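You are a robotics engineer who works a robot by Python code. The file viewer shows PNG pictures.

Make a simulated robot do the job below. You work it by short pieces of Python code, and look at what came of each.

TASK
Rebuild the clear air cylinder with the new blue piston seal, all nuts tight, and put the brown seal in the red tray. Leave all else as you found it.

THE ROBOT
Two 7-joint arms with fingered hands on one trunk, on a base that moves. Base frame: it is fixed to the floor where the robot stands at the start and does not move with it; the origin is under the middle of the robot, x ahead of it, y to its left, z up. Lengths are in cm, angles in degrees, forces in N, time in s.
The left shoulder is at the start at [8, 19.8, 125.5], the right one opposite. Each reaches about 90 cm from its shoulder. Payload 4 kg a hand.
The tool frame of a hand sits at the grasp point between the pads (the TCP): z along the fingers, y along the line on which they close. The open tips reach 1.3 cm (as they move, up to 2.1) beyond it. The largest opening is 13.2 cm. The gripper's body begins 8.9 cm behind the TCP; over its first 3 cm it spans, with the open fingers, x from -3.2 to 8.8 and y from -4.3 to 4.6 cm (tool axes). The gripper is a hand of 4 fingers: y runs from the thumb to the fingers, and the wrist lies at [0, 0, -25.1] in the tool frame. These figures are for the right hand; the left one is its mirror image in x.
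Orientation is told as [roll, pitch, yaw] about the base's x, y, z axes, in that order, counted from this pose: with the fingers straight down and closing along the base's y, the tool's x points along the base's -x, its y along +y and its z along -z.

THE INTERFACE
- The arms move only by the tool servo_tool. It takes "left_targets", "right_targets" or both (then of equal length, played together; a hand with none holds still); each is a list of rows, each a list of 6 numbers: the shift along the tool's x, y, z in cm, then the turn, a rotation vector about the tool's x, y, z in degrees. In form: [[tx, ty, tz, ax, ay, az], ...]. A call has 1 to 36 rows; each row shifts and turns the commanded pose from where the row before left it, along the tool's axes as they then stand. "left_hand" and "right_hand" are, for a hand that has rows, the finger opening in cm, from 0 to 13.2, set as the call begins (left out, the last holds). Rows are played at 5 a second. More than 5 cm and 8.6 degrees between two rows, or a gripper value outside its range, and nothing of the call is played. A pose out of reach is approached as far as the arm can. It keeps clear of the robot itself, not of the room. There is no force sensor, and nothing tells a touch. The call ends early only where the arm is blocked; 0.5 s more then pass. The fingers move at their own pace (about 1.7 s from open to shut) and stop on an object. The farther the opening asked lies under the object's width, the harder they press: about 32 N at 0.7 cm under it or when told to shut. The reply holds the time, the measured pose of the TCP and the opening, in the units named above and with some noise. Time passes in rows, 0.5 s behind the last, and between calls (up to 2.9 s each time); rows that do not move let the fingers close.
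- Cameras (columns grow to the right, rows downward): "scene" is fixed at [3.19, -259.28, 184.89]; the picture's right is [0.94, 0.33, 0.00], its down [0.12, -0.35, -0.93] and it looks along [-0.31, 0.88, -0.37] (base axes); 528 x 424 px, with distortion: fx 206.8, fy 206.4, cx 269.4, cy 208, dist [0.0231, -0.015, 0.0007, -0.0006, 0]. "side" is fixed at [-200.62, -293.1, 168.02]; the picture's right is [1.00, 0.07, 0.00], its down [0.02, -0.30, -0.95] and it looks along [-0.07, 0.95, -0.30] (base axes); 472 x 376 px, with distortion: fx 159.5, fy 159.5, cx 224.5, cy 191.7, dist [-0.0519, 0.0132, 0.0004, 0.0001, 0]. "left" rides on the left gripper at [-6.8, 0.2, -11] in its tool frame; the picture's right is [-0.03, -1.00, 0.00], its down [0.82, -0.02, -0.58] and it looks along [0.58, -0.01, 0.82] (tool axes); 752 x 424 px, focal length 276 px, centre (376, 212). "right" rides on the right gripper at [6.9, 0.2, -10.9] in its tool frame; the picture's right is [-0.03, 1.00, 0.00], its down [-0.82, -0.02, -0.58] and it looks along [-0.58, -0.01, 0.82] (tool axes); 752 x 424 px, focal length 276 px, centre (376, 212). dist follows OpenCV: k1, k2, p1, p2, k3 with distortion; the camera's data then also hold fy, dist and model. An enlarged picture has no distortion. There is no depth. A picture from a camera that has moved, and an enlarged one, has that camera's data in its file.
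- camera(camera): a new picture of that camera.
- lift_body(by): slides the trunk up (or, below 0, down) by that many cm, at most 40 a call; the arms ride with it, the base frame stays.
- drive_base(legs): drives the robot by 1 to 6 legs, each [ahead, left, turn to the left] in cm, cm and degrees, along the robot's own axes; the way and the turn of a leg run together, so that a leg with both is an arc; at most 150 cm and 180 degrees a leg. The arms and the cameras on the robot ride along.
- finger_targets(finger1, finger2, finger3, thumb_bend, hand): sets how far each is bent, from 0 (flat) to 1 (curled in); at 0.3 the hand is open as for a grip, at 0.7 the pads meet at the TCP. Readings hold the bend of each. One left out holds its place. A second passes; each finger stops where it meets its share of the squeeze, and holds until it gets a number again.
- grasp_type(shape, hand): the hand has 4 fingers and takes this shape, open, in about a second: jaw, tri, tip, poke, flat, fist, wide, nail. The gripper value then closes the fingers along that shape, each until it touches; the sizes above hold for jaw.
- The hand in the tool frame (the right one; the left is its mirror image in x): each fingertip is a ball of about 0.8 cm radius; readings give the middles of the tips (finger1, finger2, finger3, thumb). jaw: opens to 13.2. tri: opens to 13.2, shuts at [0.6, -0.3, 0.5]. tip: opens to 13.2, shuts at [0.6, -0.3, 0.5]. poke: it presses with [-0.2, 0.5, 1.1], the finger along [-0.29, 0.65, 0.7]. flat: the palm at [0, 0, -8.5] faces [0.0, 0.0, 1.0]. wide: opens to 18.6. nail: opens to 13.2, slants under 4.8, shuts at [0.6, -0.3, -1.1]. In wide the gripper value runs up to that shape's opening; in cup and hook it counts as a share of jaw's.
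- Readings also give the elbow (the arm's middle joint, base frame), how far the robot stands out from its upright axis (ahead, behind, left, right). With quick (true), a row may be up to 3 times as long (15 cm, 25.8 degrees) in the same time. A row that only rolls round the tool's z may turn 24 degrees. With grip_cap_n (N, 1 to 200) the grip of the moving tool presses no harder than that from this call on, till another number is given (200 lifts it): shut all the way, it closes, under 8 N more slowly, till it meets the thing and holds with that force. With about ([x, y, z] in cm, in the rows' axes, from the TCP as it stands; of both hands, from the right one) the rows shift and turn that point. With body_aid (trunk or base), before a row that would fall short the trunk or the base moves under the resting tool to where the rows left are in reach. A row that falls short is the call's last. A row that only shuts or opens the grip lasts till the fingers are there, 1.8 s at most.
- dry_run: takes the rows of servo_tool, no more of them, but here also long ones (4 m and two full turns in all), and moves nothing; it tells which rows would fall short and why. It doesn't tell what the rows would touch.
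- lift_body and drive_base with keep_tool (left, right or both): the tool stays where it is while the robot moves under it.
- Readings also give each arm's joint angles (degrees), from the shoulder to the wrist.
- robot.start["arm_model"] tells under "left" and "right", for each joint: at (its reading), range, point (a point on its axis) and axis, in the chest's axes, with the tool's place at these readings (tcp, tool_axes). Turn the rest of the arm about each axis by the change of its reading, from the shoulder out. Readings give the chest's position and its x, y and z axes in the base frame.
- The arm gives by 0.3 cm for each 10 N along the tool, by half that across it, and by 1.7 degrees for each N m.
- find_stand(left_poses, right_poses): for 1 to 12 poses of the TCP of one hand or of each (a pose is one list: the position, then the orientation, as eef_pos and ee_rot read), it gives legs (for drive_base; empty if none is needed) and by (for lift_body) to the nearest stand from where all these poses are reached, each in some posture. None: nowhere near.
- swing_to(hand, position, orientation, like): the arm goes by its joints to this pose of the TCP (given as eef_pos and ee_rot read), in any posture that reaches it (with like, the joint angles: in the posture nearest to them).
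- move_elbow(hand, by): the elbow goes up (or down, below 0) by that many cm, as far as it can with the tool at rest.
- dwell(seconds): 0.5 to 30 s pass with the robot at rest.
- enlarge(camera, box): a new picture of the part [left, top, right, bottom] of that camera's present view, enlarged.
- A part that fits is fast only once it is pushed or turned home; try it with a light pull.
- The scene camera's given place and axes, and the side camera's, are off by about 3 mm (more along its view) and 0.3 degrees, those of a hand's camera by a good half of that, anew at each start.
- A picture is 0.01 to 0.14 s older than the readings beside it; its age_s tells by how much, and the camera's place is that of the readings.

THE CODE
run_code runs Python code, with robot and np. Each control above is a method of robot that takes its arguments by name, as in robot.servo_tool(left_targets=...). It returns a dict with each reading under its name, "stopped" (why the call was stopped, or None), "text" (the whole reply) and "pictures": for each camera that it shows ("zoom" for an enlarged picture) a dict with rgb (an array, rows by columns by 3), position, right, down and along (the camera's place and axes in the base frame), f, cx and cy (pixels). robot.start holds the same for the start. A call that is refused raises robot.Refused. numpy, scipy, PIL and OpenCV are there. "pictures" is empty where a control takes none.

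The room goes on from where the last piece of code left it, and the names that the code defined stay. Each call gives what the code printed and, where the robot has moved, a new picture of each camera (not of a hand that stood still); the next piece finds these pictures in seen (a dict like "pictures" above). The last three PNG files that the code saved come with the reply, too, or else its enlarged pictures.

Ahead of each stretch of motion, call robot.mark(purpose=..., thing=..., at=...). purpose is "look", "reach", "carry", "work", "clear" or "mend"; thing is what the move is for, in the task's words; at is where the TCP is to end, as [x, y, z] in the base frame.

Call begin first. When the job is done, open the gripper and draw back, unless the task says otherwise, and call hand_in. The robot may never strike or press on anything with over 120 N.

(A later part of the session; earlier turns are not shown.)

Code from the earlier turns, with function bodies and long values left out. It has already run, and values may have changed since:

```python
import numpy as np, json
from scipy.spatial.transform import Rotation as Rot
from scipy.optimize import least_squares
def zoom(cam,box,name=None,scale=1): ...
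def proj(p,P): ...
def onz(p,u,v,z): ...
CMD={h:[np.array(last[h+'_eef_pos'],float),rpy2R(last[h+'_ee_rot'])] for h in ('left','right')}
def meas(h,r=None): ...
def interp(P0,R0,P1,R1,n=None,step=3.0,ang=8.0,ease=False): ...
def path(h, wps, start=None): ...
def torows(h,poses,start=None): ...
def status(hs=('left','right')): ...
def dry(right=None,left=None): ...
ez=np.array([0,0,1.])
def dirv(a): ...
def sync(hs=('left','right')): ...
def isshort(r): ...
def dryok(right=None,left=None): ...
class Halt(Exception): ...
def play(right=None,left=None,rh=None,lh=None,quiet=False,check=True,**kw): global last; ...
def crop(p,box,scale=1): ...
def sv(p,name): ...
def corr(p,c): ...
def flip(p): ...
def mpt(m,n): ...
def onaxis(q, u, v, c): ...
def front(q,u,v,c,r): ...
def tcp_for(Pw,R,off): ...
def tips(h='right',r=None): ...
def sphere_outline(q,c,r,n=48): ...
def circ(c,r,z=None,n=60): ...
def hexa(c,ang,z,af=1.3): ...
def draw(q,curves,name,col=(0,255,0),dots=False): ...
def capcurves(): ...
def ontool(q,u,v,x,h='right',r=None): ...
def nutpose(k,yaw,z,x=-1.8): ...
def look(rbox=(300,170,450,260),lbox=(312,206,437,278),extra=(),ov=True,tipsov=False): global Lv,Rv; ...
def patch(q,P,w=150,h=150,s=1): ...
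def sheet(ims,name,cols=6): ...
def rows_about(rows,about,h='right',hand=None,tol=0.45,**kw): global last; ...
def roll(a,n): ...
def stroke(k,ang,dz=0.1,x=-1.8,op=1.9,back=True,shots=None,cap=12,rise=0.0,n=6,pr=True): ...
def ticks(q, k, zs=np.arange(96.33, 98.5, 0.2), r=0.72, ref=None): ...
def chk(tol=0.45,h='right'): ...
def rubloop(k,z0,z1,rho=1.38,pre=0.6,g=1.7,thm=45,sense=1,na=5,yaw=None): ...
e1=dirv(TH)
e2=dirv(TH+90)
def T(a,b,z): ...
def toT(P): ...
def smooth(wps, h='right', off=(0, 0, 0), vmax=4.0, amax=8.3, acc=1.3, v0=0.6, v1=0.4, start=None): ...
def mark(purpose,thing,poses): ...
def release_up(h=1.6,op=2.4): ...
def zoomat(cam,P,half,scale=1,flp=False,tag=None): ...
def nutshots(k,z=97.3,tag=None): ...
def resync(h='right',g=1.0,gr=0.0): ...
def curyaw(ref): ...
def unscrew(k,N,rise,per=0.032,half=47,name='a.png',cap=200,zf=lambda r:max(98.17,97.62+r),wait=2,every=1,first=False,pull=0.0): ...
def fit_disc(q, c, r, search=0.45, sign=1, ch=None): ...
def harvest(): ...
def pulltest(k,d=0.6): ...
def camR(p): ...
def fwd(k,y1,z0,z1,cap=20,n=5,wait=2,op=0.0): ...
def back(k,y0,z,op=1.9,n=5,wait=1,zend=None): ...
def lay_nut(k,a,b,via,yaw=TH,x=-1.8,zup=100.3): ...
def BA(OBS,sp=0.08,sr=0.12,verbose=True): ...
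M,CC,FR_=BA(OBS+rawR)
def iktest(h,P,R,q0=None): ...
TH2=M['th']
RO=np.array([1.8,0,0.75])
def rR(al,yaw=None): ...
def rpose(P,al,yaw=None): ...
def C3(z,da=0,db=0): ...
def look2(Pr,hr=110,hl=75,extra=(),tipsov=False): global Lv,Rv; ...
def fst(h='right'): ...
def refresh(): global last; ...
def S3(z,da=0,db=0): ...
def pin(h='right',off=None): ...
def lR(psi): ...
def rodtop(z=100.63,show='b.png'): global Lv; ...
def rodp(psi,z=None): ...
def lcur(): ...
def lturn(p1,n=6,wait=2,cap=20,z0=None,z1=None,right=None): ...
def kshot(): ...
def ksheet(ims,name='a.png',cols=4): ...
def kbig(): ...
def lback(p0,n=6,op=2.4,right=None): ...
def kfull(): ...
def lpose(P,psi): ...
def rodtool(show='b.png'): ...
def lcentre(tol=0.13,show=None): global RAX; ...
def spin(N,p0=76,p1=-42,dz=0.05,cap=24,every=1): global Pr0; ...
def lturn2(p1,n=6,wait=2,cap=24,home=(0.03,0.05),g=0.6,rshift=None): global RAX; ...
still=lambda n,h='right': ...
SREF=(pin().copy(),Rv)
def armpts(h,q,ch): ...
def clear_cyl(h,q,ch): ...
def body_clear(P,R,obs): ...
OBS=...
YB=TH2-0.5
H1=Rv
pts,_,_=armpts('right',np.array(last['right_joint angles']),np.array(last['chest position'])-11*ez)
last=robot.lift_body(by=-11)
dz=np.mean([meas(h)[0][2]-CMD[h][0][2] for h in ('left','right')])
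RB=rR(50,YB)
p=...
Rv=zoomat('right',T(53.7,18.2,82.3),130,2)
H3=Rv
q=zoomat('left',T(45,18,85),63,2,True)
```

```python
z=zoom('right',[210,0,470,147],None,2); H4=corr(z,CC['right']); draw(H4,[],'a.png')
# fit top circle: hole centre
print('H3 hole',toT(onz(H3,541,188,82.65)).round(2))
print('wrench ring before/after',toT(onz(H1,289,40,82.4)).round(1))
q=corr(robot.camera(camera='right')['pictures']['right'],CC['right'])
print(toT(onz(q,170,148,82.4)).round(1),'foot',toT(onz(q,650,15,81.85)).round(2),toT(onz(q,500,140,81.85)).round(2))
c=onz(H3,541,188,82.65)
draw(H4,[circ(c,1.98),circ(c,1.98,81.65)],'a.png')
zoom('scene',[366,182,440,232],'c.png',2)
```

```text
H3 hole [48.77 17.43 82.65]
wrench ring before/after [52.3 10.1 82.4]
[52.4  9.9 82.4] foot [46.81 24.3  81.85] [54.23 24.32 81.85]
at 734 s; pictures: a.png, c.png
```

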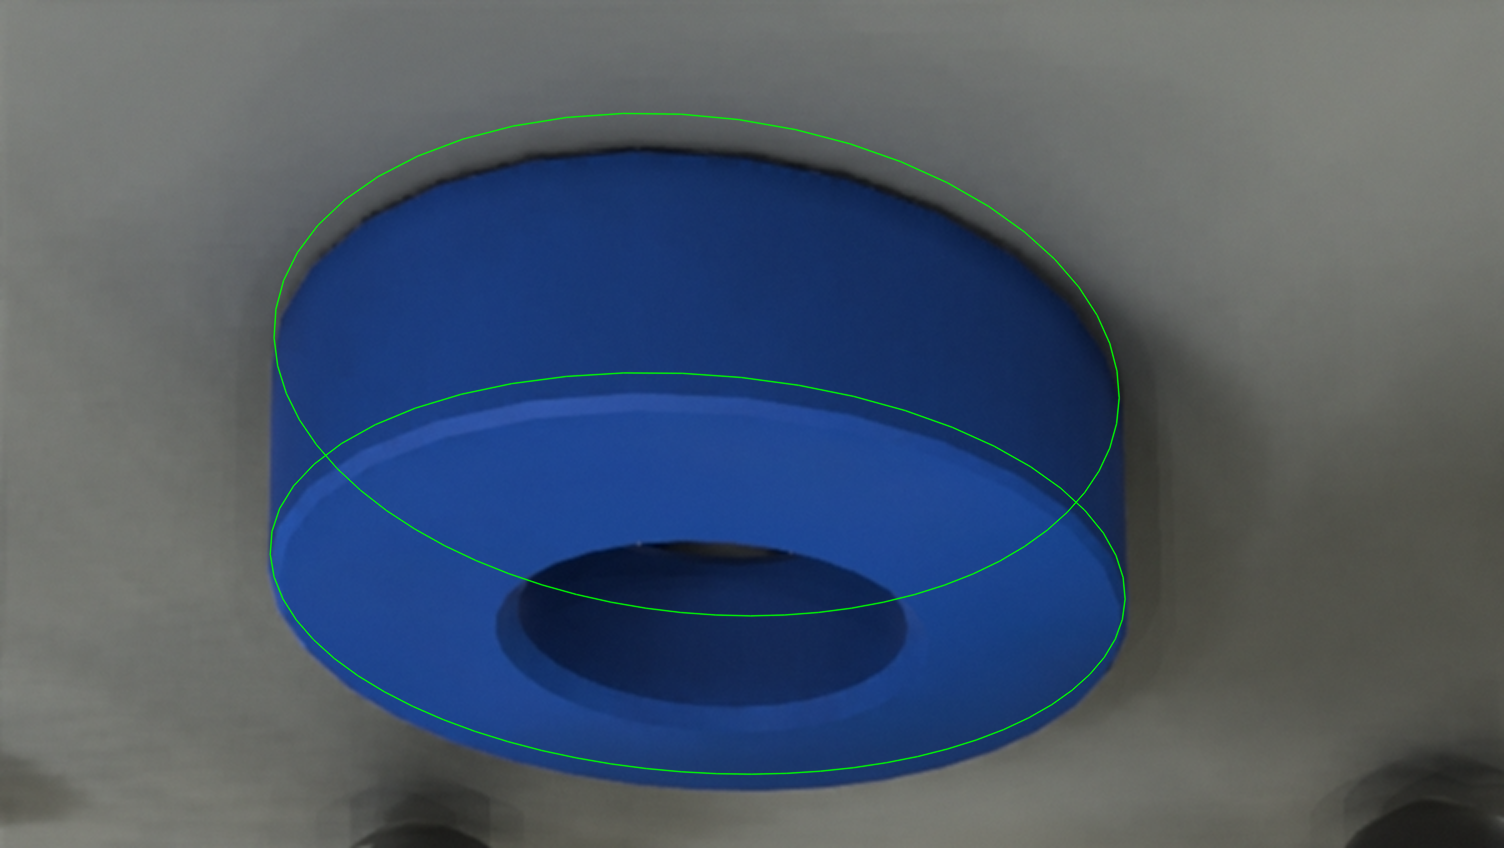

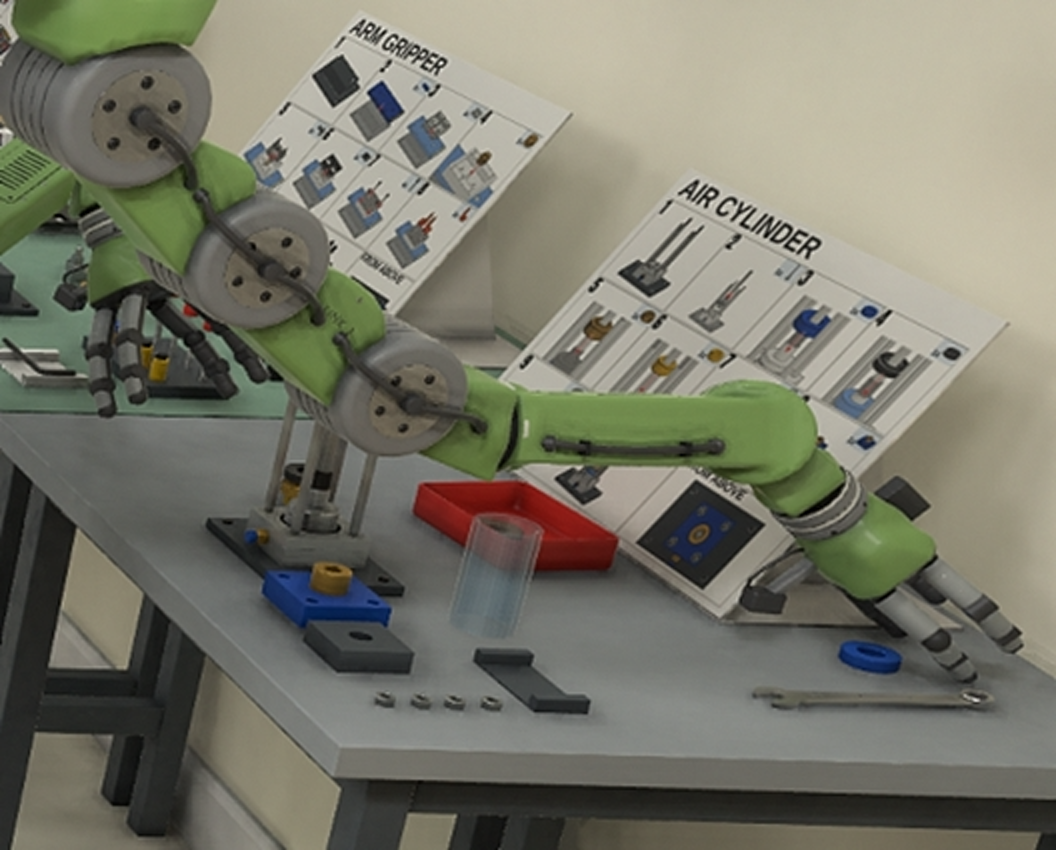

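```python
p=smooth([(T(51.6,17.55,82.9),RB),(T(48.88,17.47,82.62),RB)],off=RO,vmax=1.4,acc=0.5,v0=0.5,v1=0.25)
mark('reach','blue seal',p); play(right=p)
Rv=zoomat('right',pin(),110,2); draw(Rv,[circ(T(48.8,17.43,82.7),1.98)],'a.png'); H5=Rv
draw(SREF[1],[],'b.png')
```

```text
right t 735.6 pos [102.56   1.47  84.78] rot [0.2, -50.1, 15.2] open 6.34 err [-0.01 -0.17  0.3 ] [ 0.15 -0.06 -0.27] q [-4.3, 31.7, -2.0, 67.5, 160.3, 55.1, 82.2]
at 736 s; pictures: scene, right, side, a.png, b.png
```

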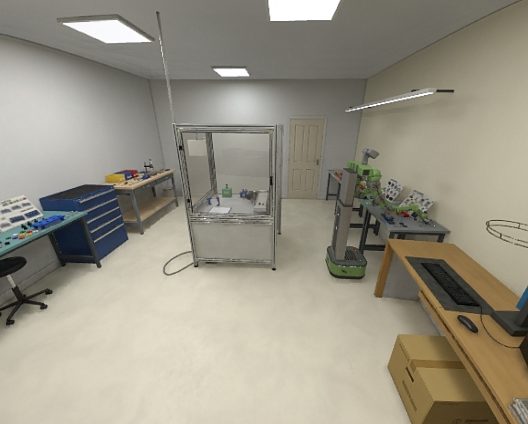

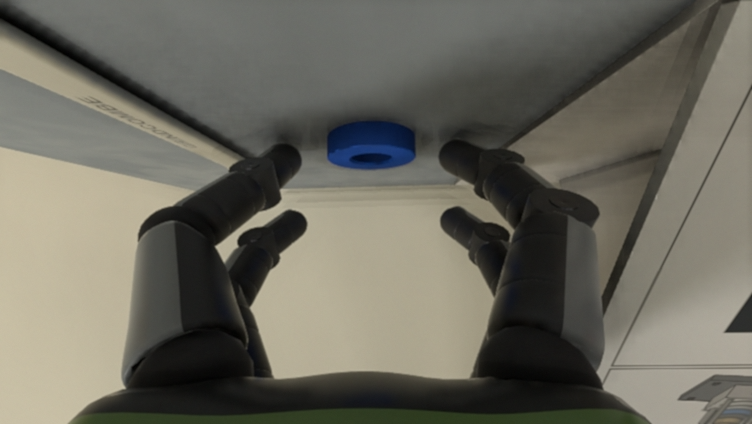

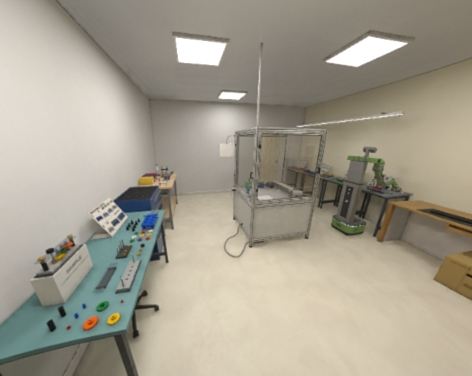

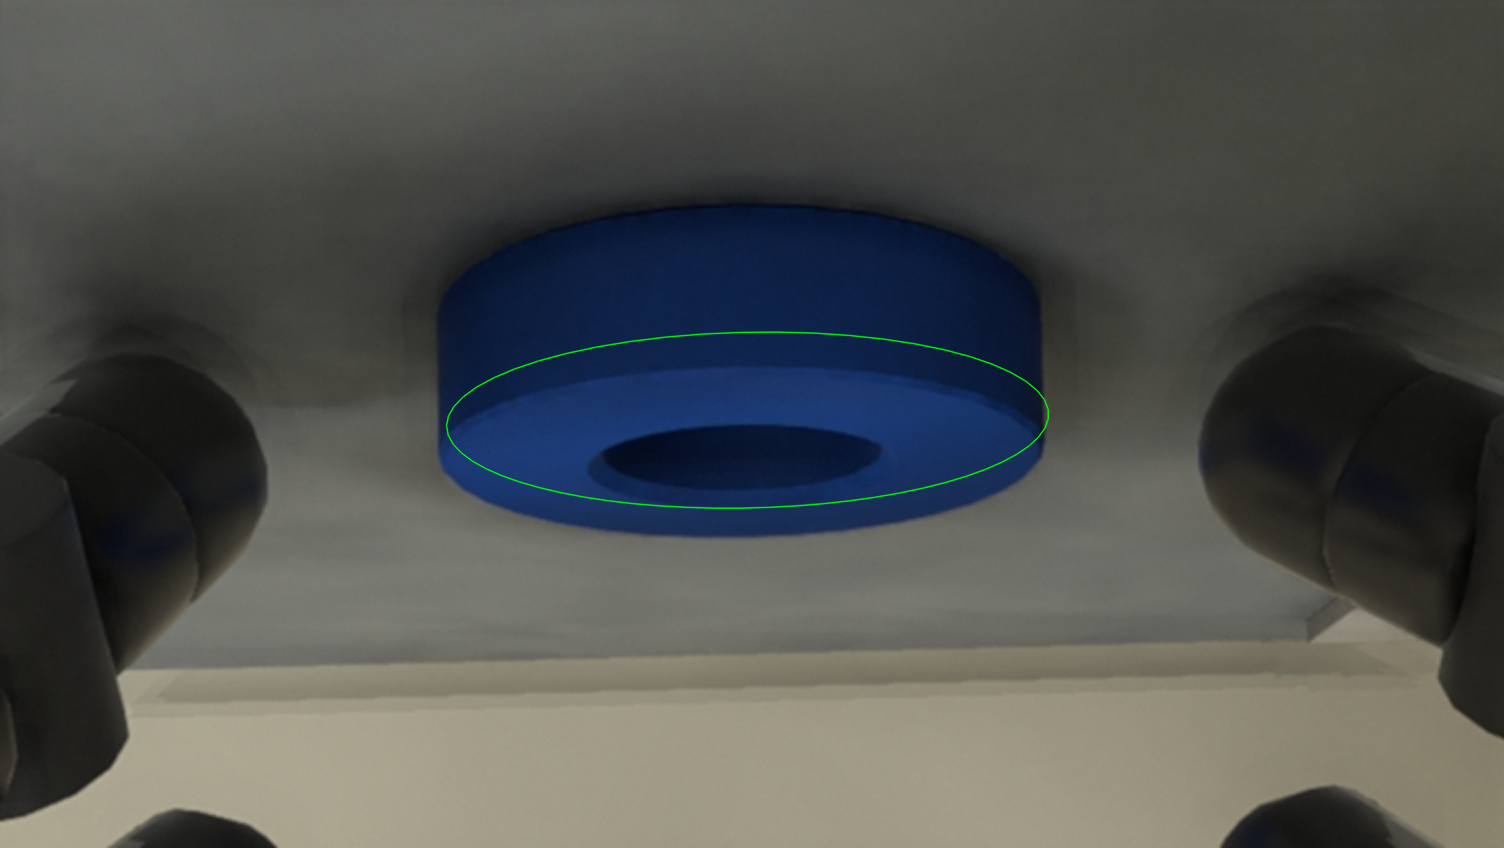

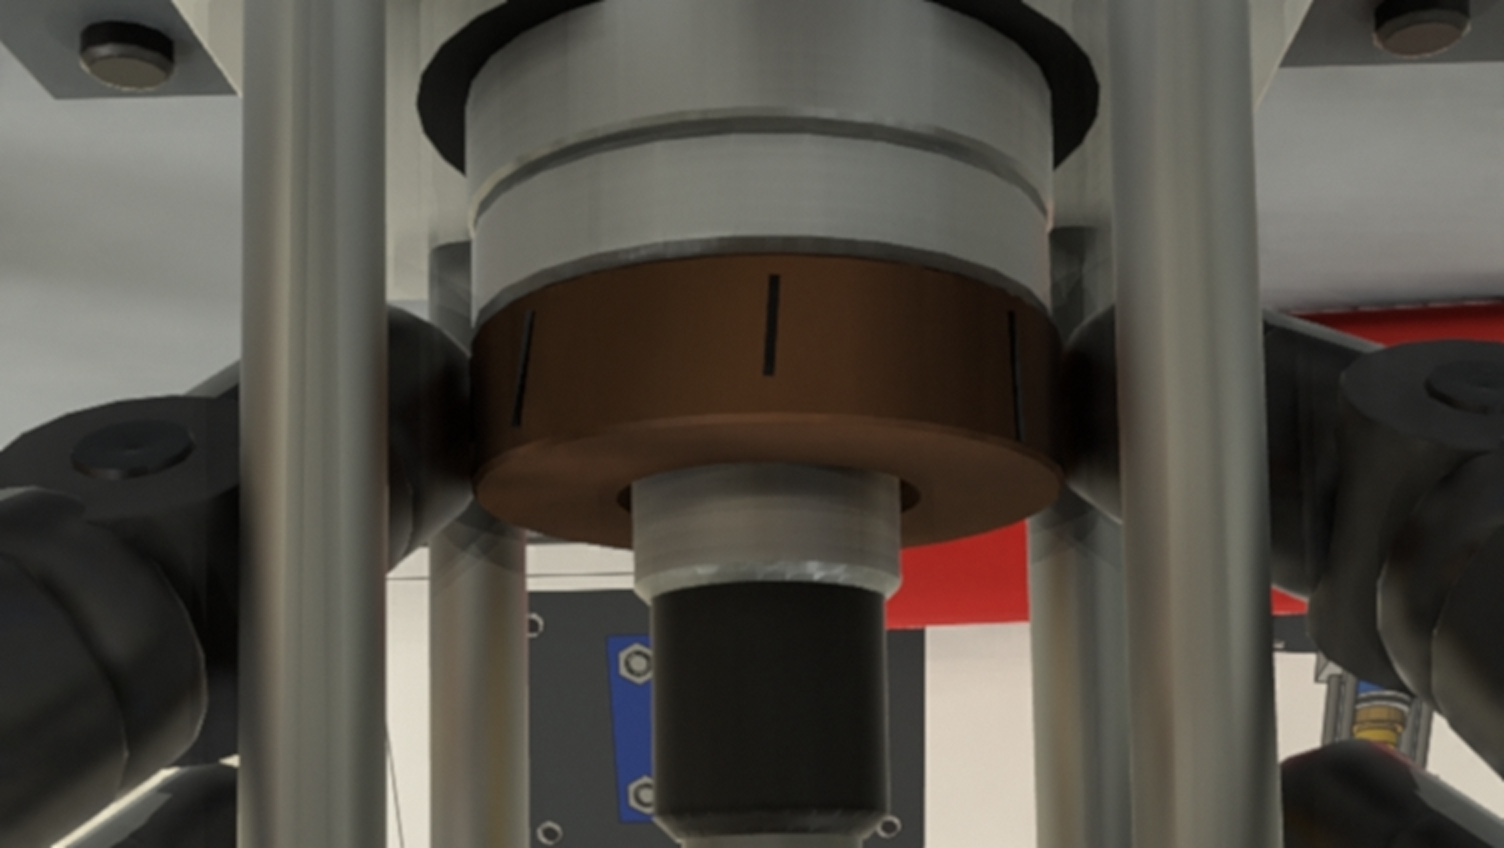

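```python
p=[rpose(T(48.77,17.5,82.45),50,YB)]
mark('reach','blue seal',p); play(right=p)
last=robot.finger_targets(finger1=0.593,thumb_bend=0.593,hand='right')
last=robot.dwell(seconds=0.6)
fst('right')
Rv=zoomat('right',pin(),110,2); draw(Rv,[],'b.png')
p=smooth([(T(48.6,17.4,84.2),RB)],off=RO,vmax=0.7,acc=0.4,v0=0.25,v1=0.5)
mark('carry','blue seal',p); play(right=p); fst('right')
Rv=zoomat('right',pin(),110,2); draw(Rv,[],'a.png'); H6=Rv
```

```text
right t 736.3 pos [102.62   1.58  84.61] rot [0.2, -50.2, 15.2] open 6.42 err [ 0.16 -0.06  0.3 ] [ 0.18 -0.16 -0.27] q [-4.3, 31.6, -2.0, 67.6, 160.2, 55.0, 82.2]
open 5.31 bend [0.51, 0.49, 0.49, 0.57] tips [[1.69, 4.01, 0.46], [-1.76, 4.32, 0.57], [-1.79, -4.28, 0.51], [1.92, -2.77, 0.48]]
right t 738.2 pos [102.46   1.45  84.65] rot [-0.1, -50.1, 15.5] open 5.31 err [ 0.   -0.19  0.34] [-0.04 -0.11 -0.2 ] q [-4.4, 31.6, -2.0, 67.6, 160.1, 55.1, 82.1]
right t 739.9 pos [102.26   1.53  85.98] rot [-0.1, -49.8, 15.4] open 5.25 err [-0.06  0.03 -0.08] [-0.12  0.18 -0.3 ] q [-4.4, 30.4, -0.4, 70.2, 159.2, 59.0, 80.6]
open 5.25 bend [0.5, 0.49, 0.49, 0.6] tips [[1.77, 4.08, 0.44], [-1.76, 4.32, 0.57], [-1.79, -4.28, 0.51], [1.85, -2.61, 0.63]]
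right t 739.9 pos [102.26   1.53  85.98] rot [-0.1, -49.8, 15.4] open 5.25 err [-0.06  0.03 -0.08] [-0.12  0.18 -0.3 ] q [-4.4, 30.4, -0.4, 70.2, 159.2, 59.0, 80.6]
at 740 s; pictures: scene, right, side, b.png, a.png
```

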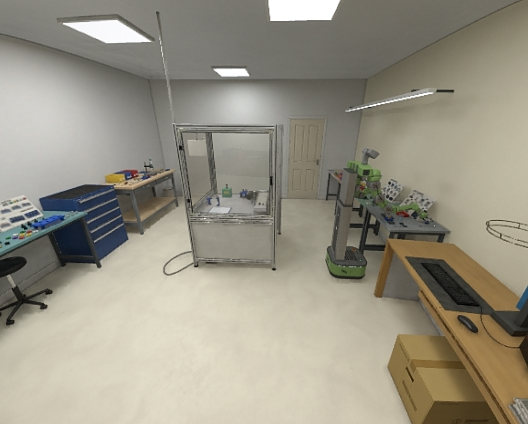

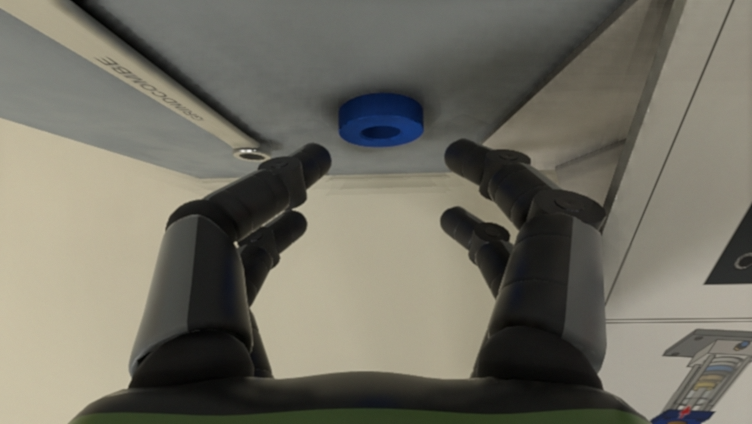

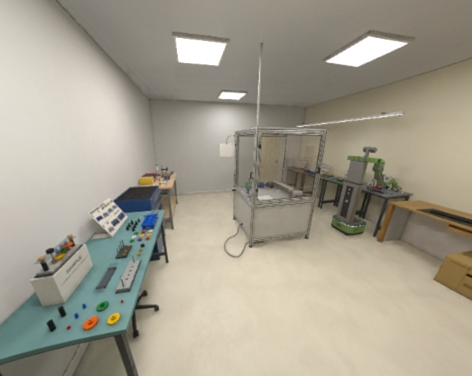

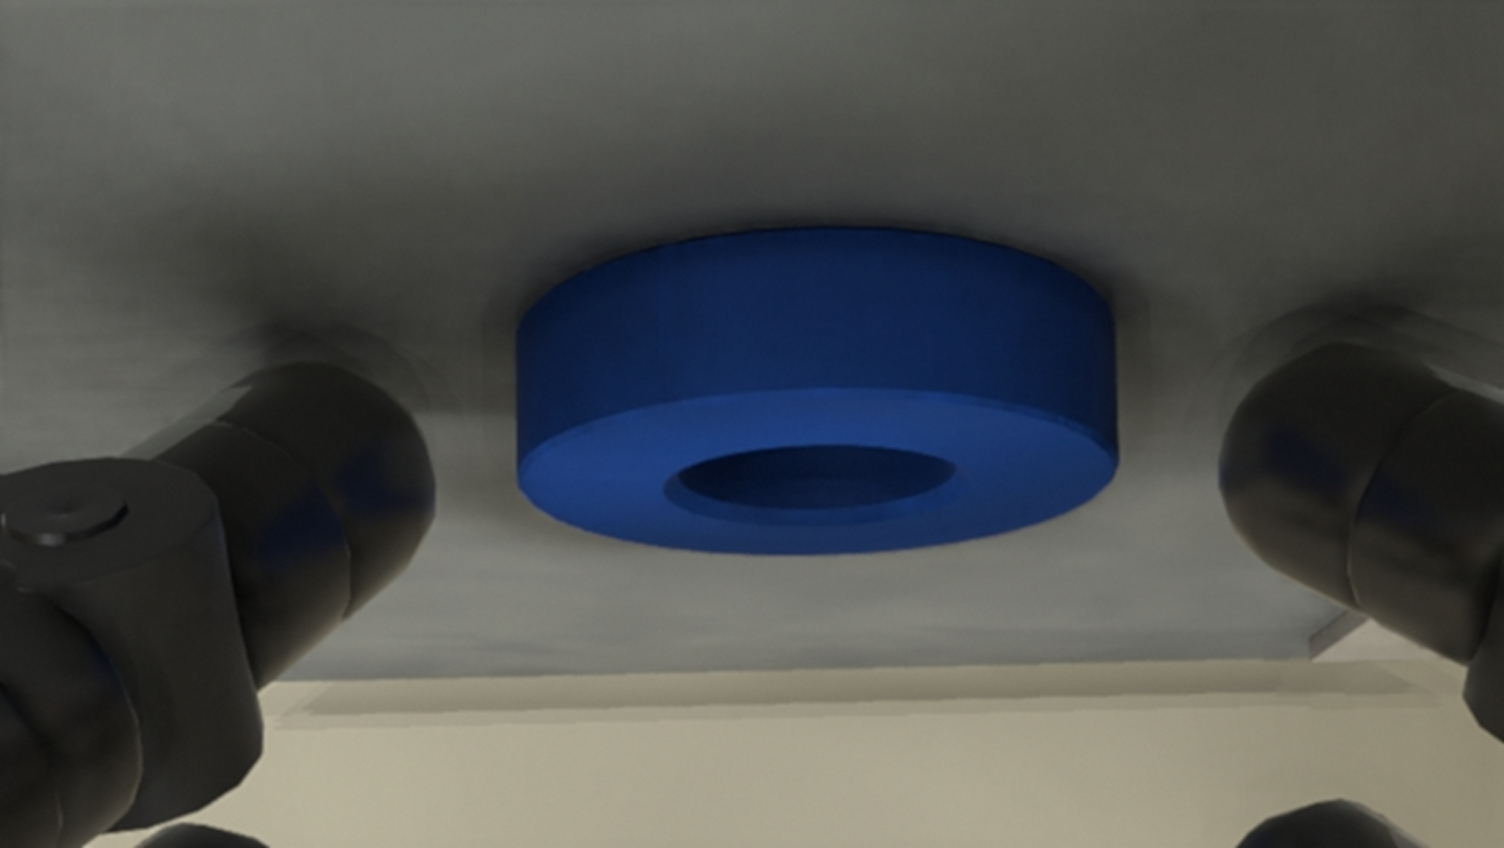

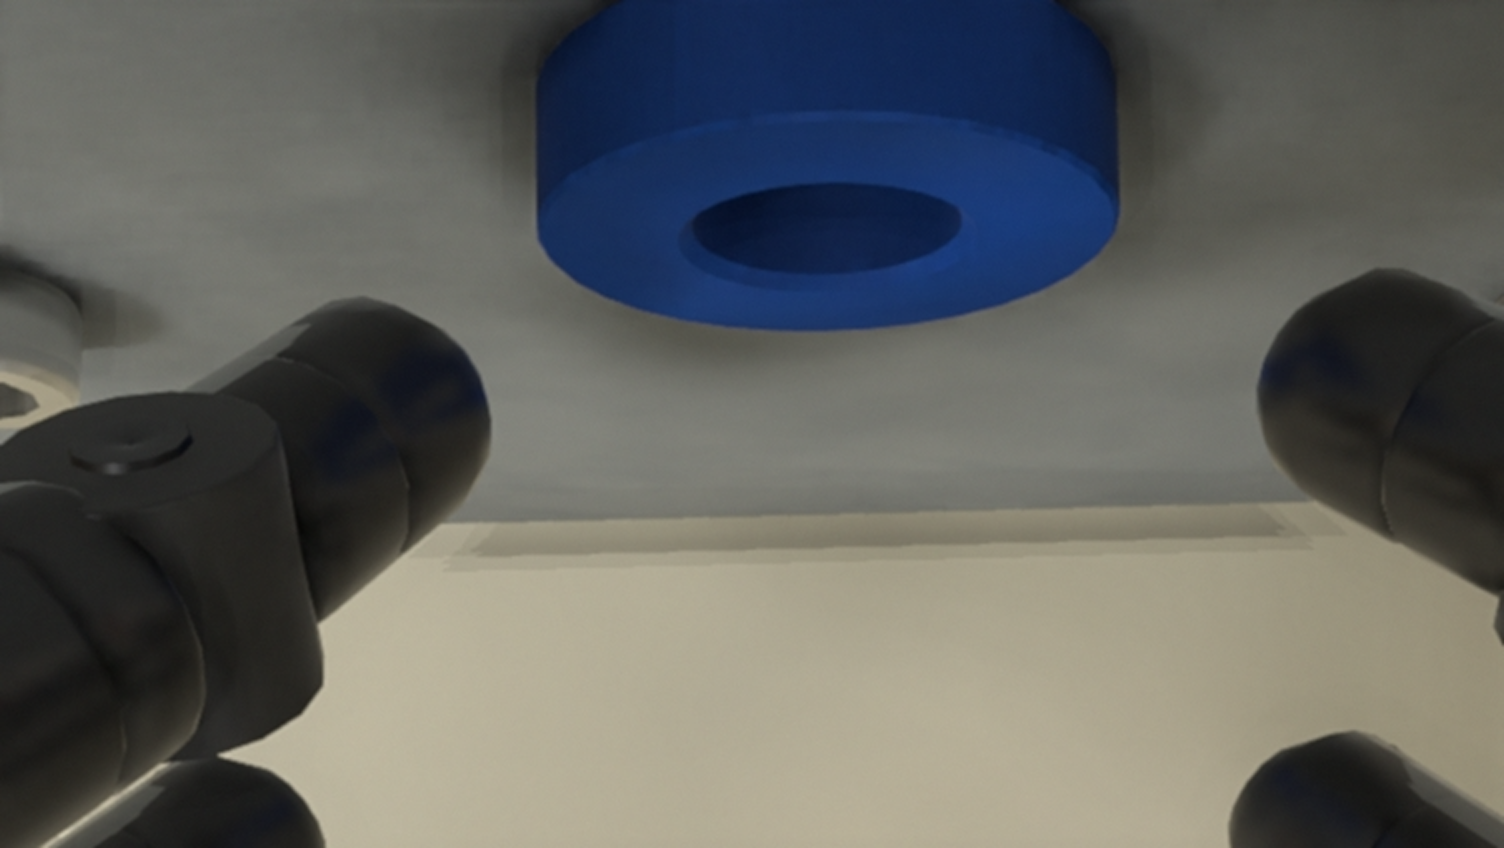

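```python
def fitc(q,uL,uR,vN,vF,r,c0,tilt=False):
    def f(x):
        c=x[:3]; pts=circ([0,0,0],r,n=361)
        if tilt: pts=Rot.from_rotvec(e2*x[3]).apply(pts)
        uv=proj(q,pts+c); return [uv[:,0].min()-uL,uv[:,0].max()-uR,uv[:,1].min()-vN,uv[:,1].max()-vF]
    s=least_squares(f,np.r_[c0,0] if tilt else np.array(c0,float),diff_step=1e-5); return s.x,s.fun
def relcam(q,c):
    d=c[:3]-np.array(q['position']); return np.array([d@e1,d@e2,d[2]])
c5,r5=fitc(H5,438,1044,368,537,1.985,T(48.8,17.4,82.7)); print(toT(c5).round(2),relcam(H5,c5).round(2),r5.round(1))
c6,r6=fitc(H6,537,1119,112,330,1.985,T(48.8,17.9,82.7)); print(toT(c6).round(2),relcam(H6,c6).round(2),r6.round(1))
cs,rs=fitc(SREF[1],472,1063,413,553,1.957,C3(87.9)); print(toT(cs).round(2),relcam(SREF[1],cs).round(2),rs.round(1))
d=pin()-np.array(H6['position']); print('pinch rel cam',[round(float(x),2) for x in (d@e1,d@e2,d[2])], toT(pin()))
```

```text
[48.76 17.39 82.93] [12.27 -0.51 -3.39] [-0.3  0.3  0.8 -1.1]
[48.71 17.89 82.83] [12.66 -0.05 -4.75] [-0.4  0.4  0.8 -1.1]
[12.71 34.75 87.94] [12.44 -0.38 -2.96] [ 0. -0. -0.  0.]
pinch rel cam [12.55, -0.54, -3.38] [48.6 17.4 84.2]
at 740 s; pictures: none, as the robot has not moved
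```

```python
tg=pin()+0.26*e1+0.45*e2-1.27*ez
p=smooth([(tg+0.5*ez-0.03*e1,RB),(tg,RB)],off=RO,vmax=0.6,acc=0.4,v0=0.4,v1=0.15)
mark('mend','blue seal',p)
last=robot.finger_targets(finger1=0.54,thumb_bend=0.54,hand='right'); print(last['right_bend'])
play(right=p)
Rv=zoomat('right',pin(),110,2); draw(Rv,[],'b.png'); H7=Rv
```

```text
[0.54, 0.49, 0.49, 0.55]
right t 742.1 pos [102.42   2.04  84.71] rot [-0.1, -49.9, 15.3] open 5.32 err [-0.03  0.04 -0.08] [-0.09  0.08 -0.4 ] q [-4.9, 31.6, -1.6, 67.5, 159.4, 55.8, 82.7]
at 742 s; pictures: scene, right, side, b.png
```

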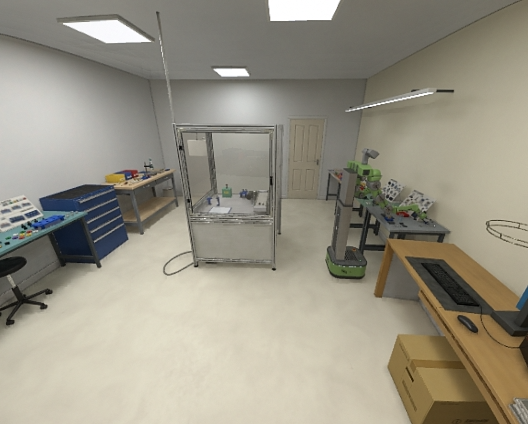

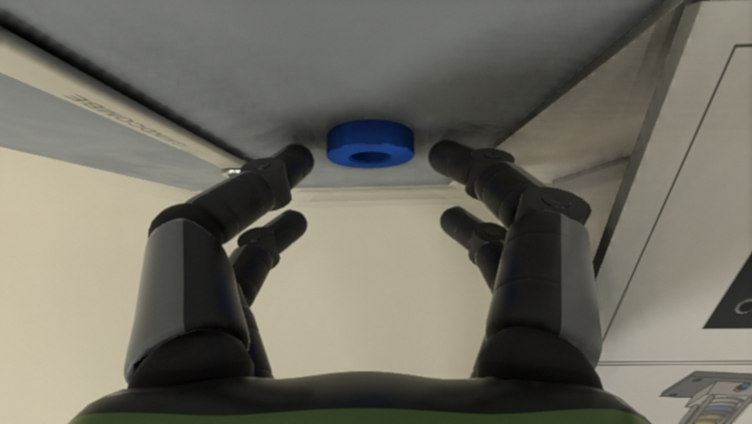

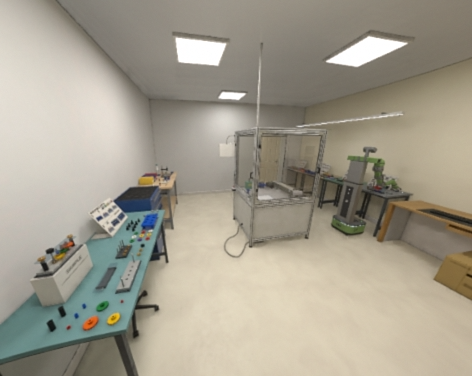

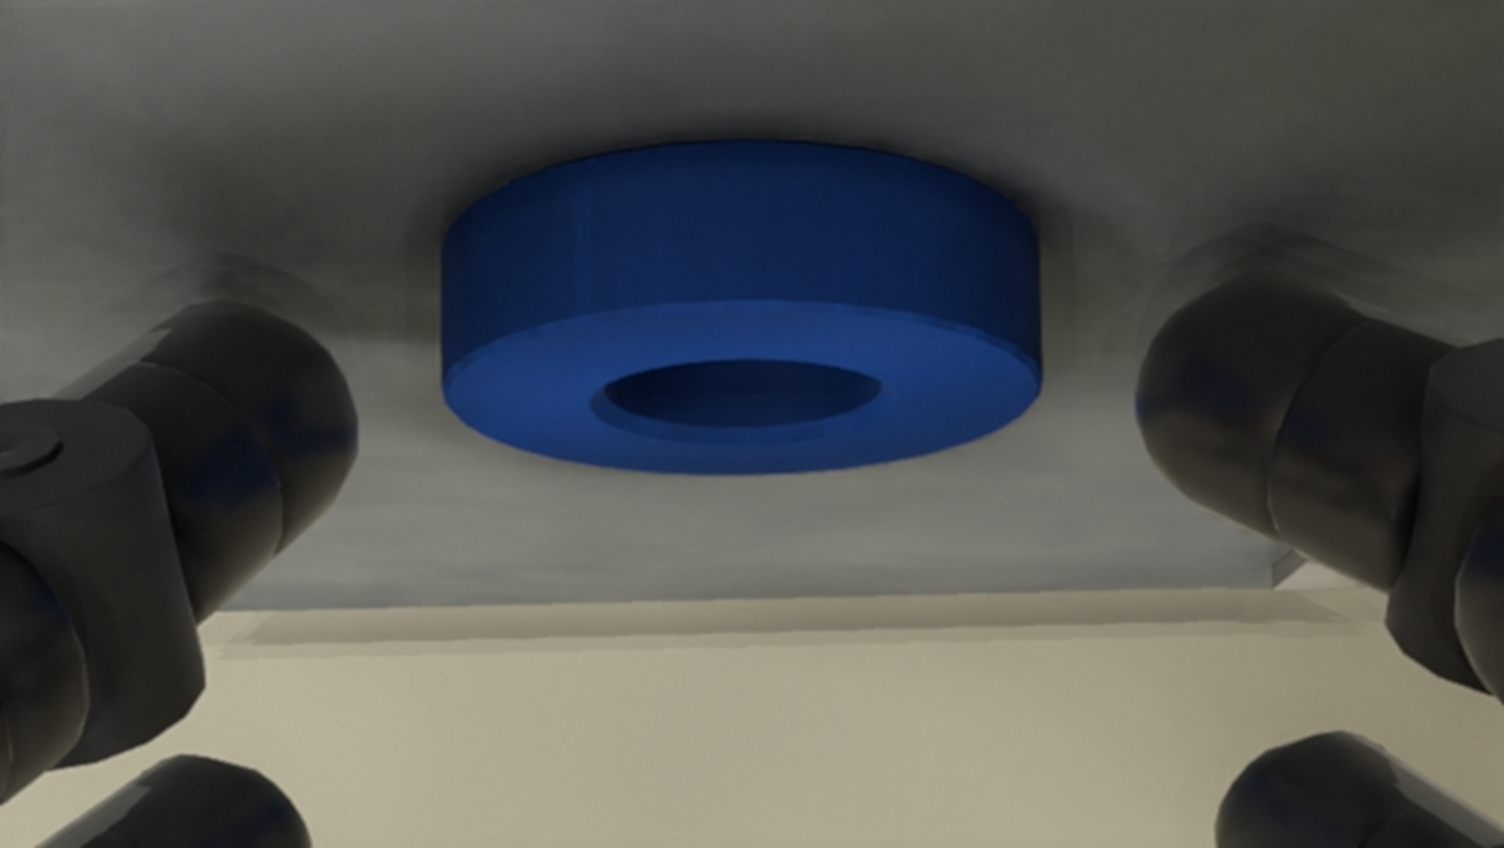

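```python
last=robot.finger_targets(finger1=0.597,thumb_bend=0.597,hand='right')
fst('right')
Rv=zoomat('right',pin(),110,2); draw(Rv,[],'b.png'); H8=Rv
```

```text
open 3.75 bend [0.59, 0.49, 0.49, 0.58] tips [[1.8, 2.49, 0.42], [-1.76, 4.32, 0.57], [-1.79, -4.28, 0.51], [1.92, -2.69, 0.55]]
right t 743.4 pos [102.41   2.04  84.72] rot [0.0, -49.8, 15.5] open 3.75 err [-0.04  0.04 -0.07] [-0.05  0.19 -0.12] q [-4.9, 31.6, -1.6, 67.5, 159.4, 55.8, 82.6]
at 743 s; pictures: scene, right, side, b.png
```

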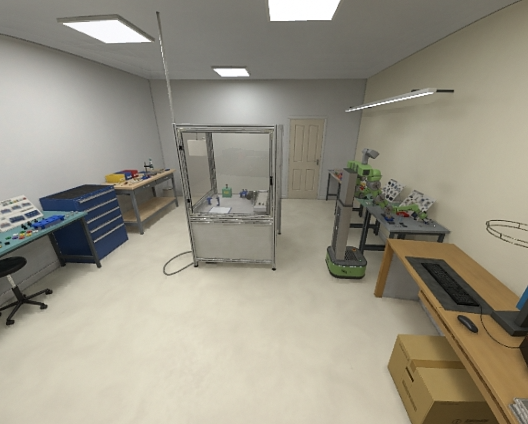

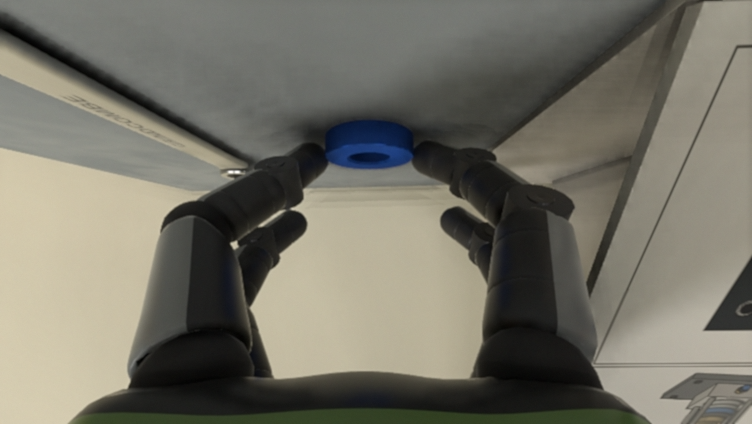

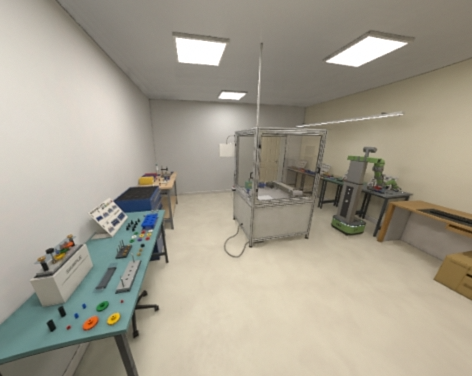

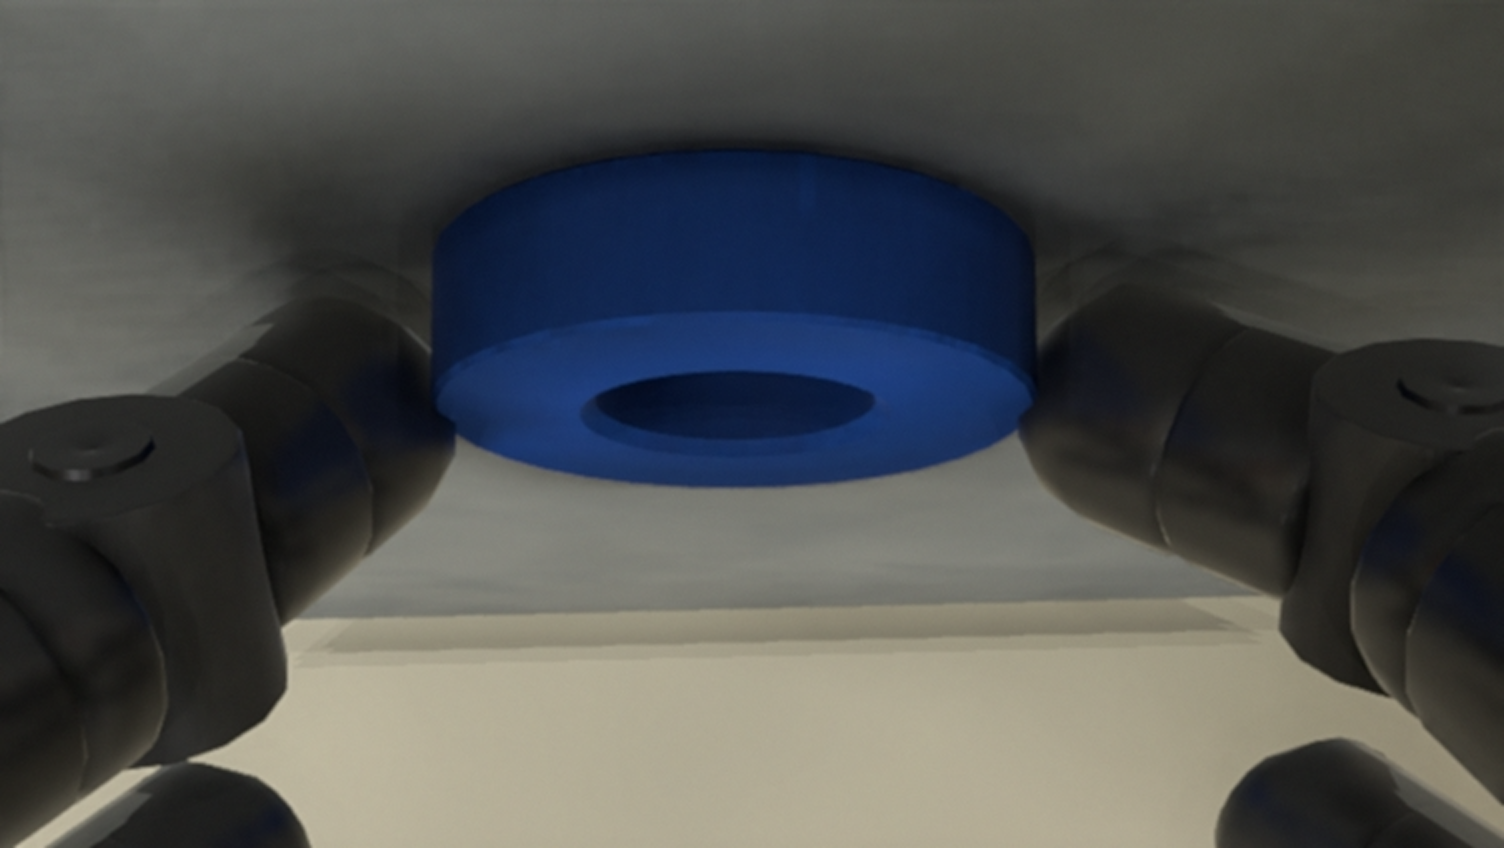

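```python
p=smooth([(pin()+1.4*ez-0.2*e1-0.25*e2,RB)],off=RO,vmax=0.7,acc=0.4,v0=0.25,v1=0.5)
mark('carry','blue seal',p); play(right=p,quiet=True); fst('right')
def handshot(name='a.png',box=(260,100,480,224)):
    z=corr(zoom('right',list(box),None,2),CC['right']); draw(z,[],name); return z
H9=handshot()
```

```text
open 3.73 bend [0.59, 0.49, 0.49, 0.58] tips [[1.84, 2.62, 0.43], [-1.76, 4.32, 0.57], [-1.79, -4.28, 0.51], [1.82, -2.57, 0.49]]
right t 744.5 pos [102.27   1.63  86.12] rot [0.0, -49.8, 15.5] open 3.73 err [-0.06 -0.08 -0.07] [-0.05  0.19 -0.12] q [-4.6, 30.4, -0.1, 70.1, 158.9, 59.3, 80.8]
at 744 s; pictures: scene, right, side, a.png
```

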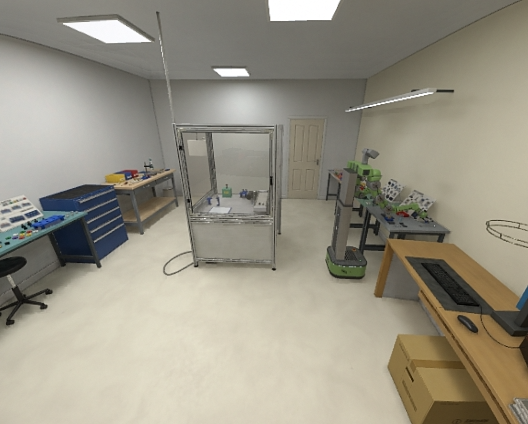

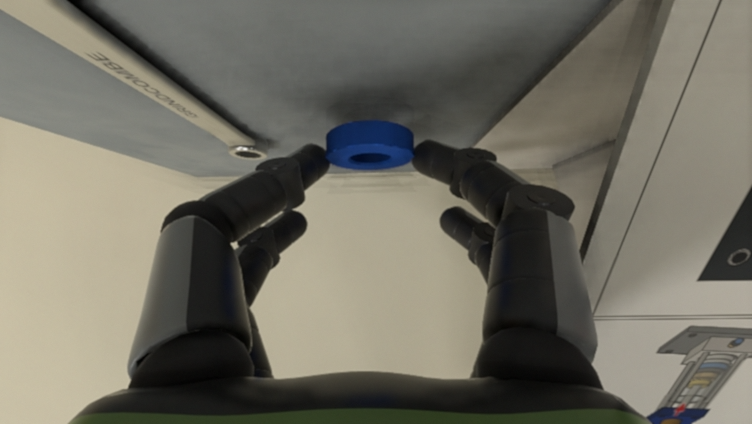

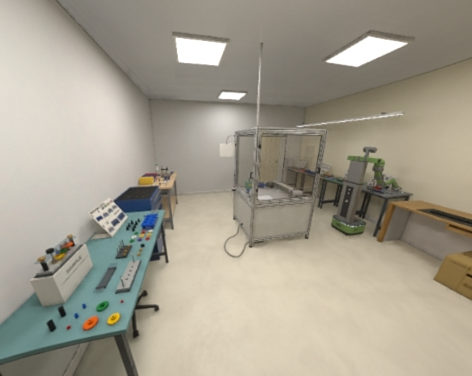

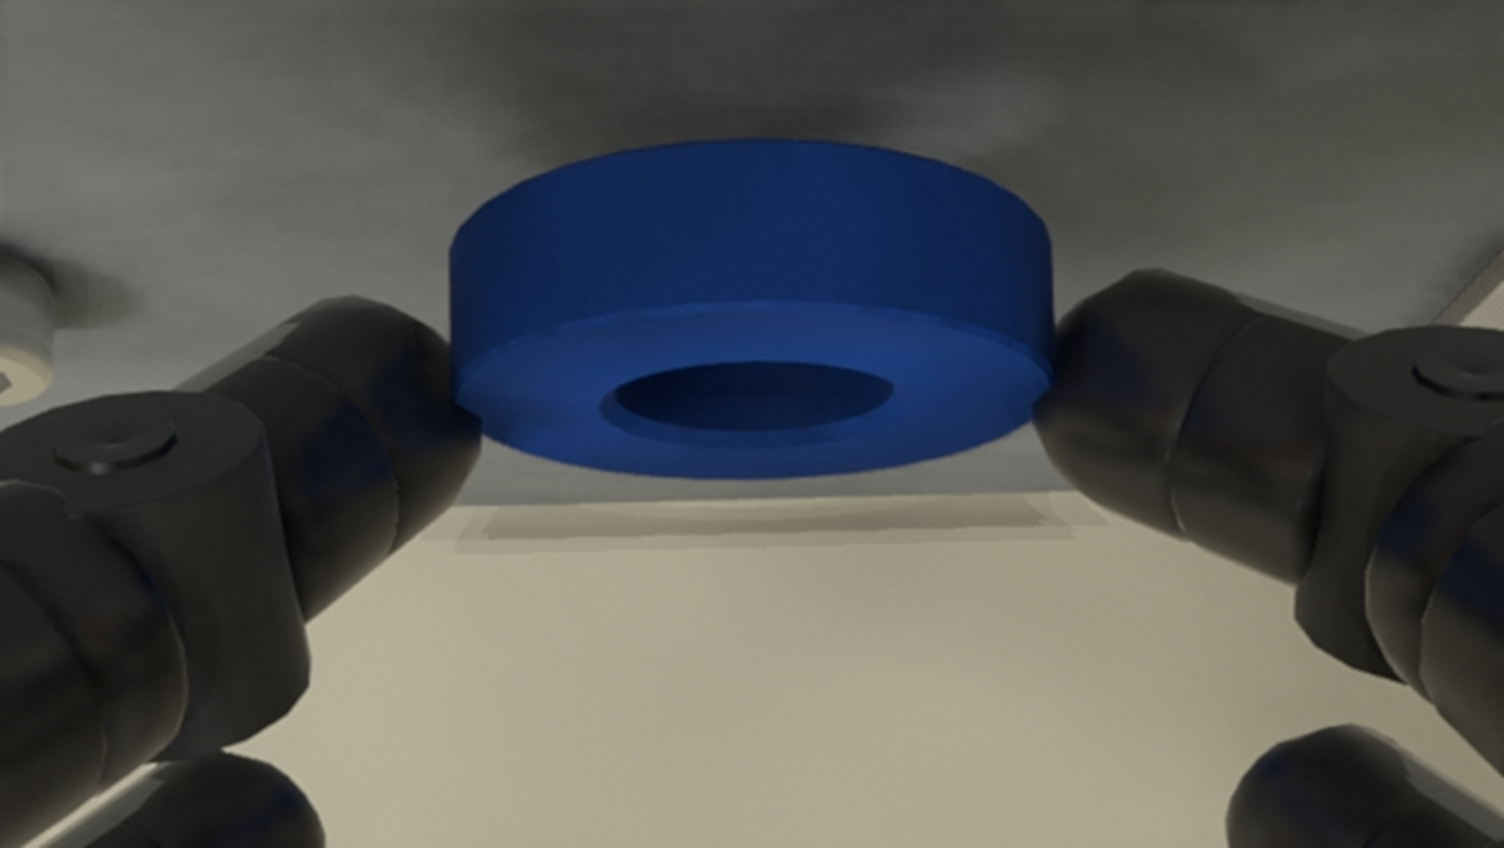

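```python
p=smooth([(T(46.5,16.9,85.6),RB),(T(41.5,17.0,88.5),RB)],off=RO,vmax=2.0,acc=0.6,v0=0.5,v1=0.5)
robot.mark(purpose='carry',thing='blue seal',at=[round(float(v),2) for v in rpose(C3(102.6),50)[0]])
play(right=p,quiet=True); print(last['right_opening'])
H10=handshot('b.png')
assert last['right_opening']>3.6
last=robot.lift_body(by=11)
for h in ('left','right'): CMD[h][0]=CMD[h][0]+11*ez
print(last['right_opening'],last['chest position']); status()
H11=handshot('a.png')
```

```text
3.73
3.73 [23.09, -4.41, 138.43]
left t 748.5 pos [55.13 32.82 98.99] rot [0.0, 39.9, 131.2] open 13.15 err [-0.14  0.1   0.01] [ 0.05 -0.06  0.06] q [39.6, -33.7, 71.1, 68.7, 163.9, 145.2, -58.5]
right t 748.5 pos [ 95.43  -0.81 101.33] rot [0.0, -49.8, 15.4] open 3.73 err [-0.19  0.07 -0.03] [-0.05  0.19 -0.22] q [-4.7, 15.1, 7.9, 91.5, 154.0, 76.4, 73.9]
at 749 s; pictures: scene, right, left, side, b.png, a.png
```

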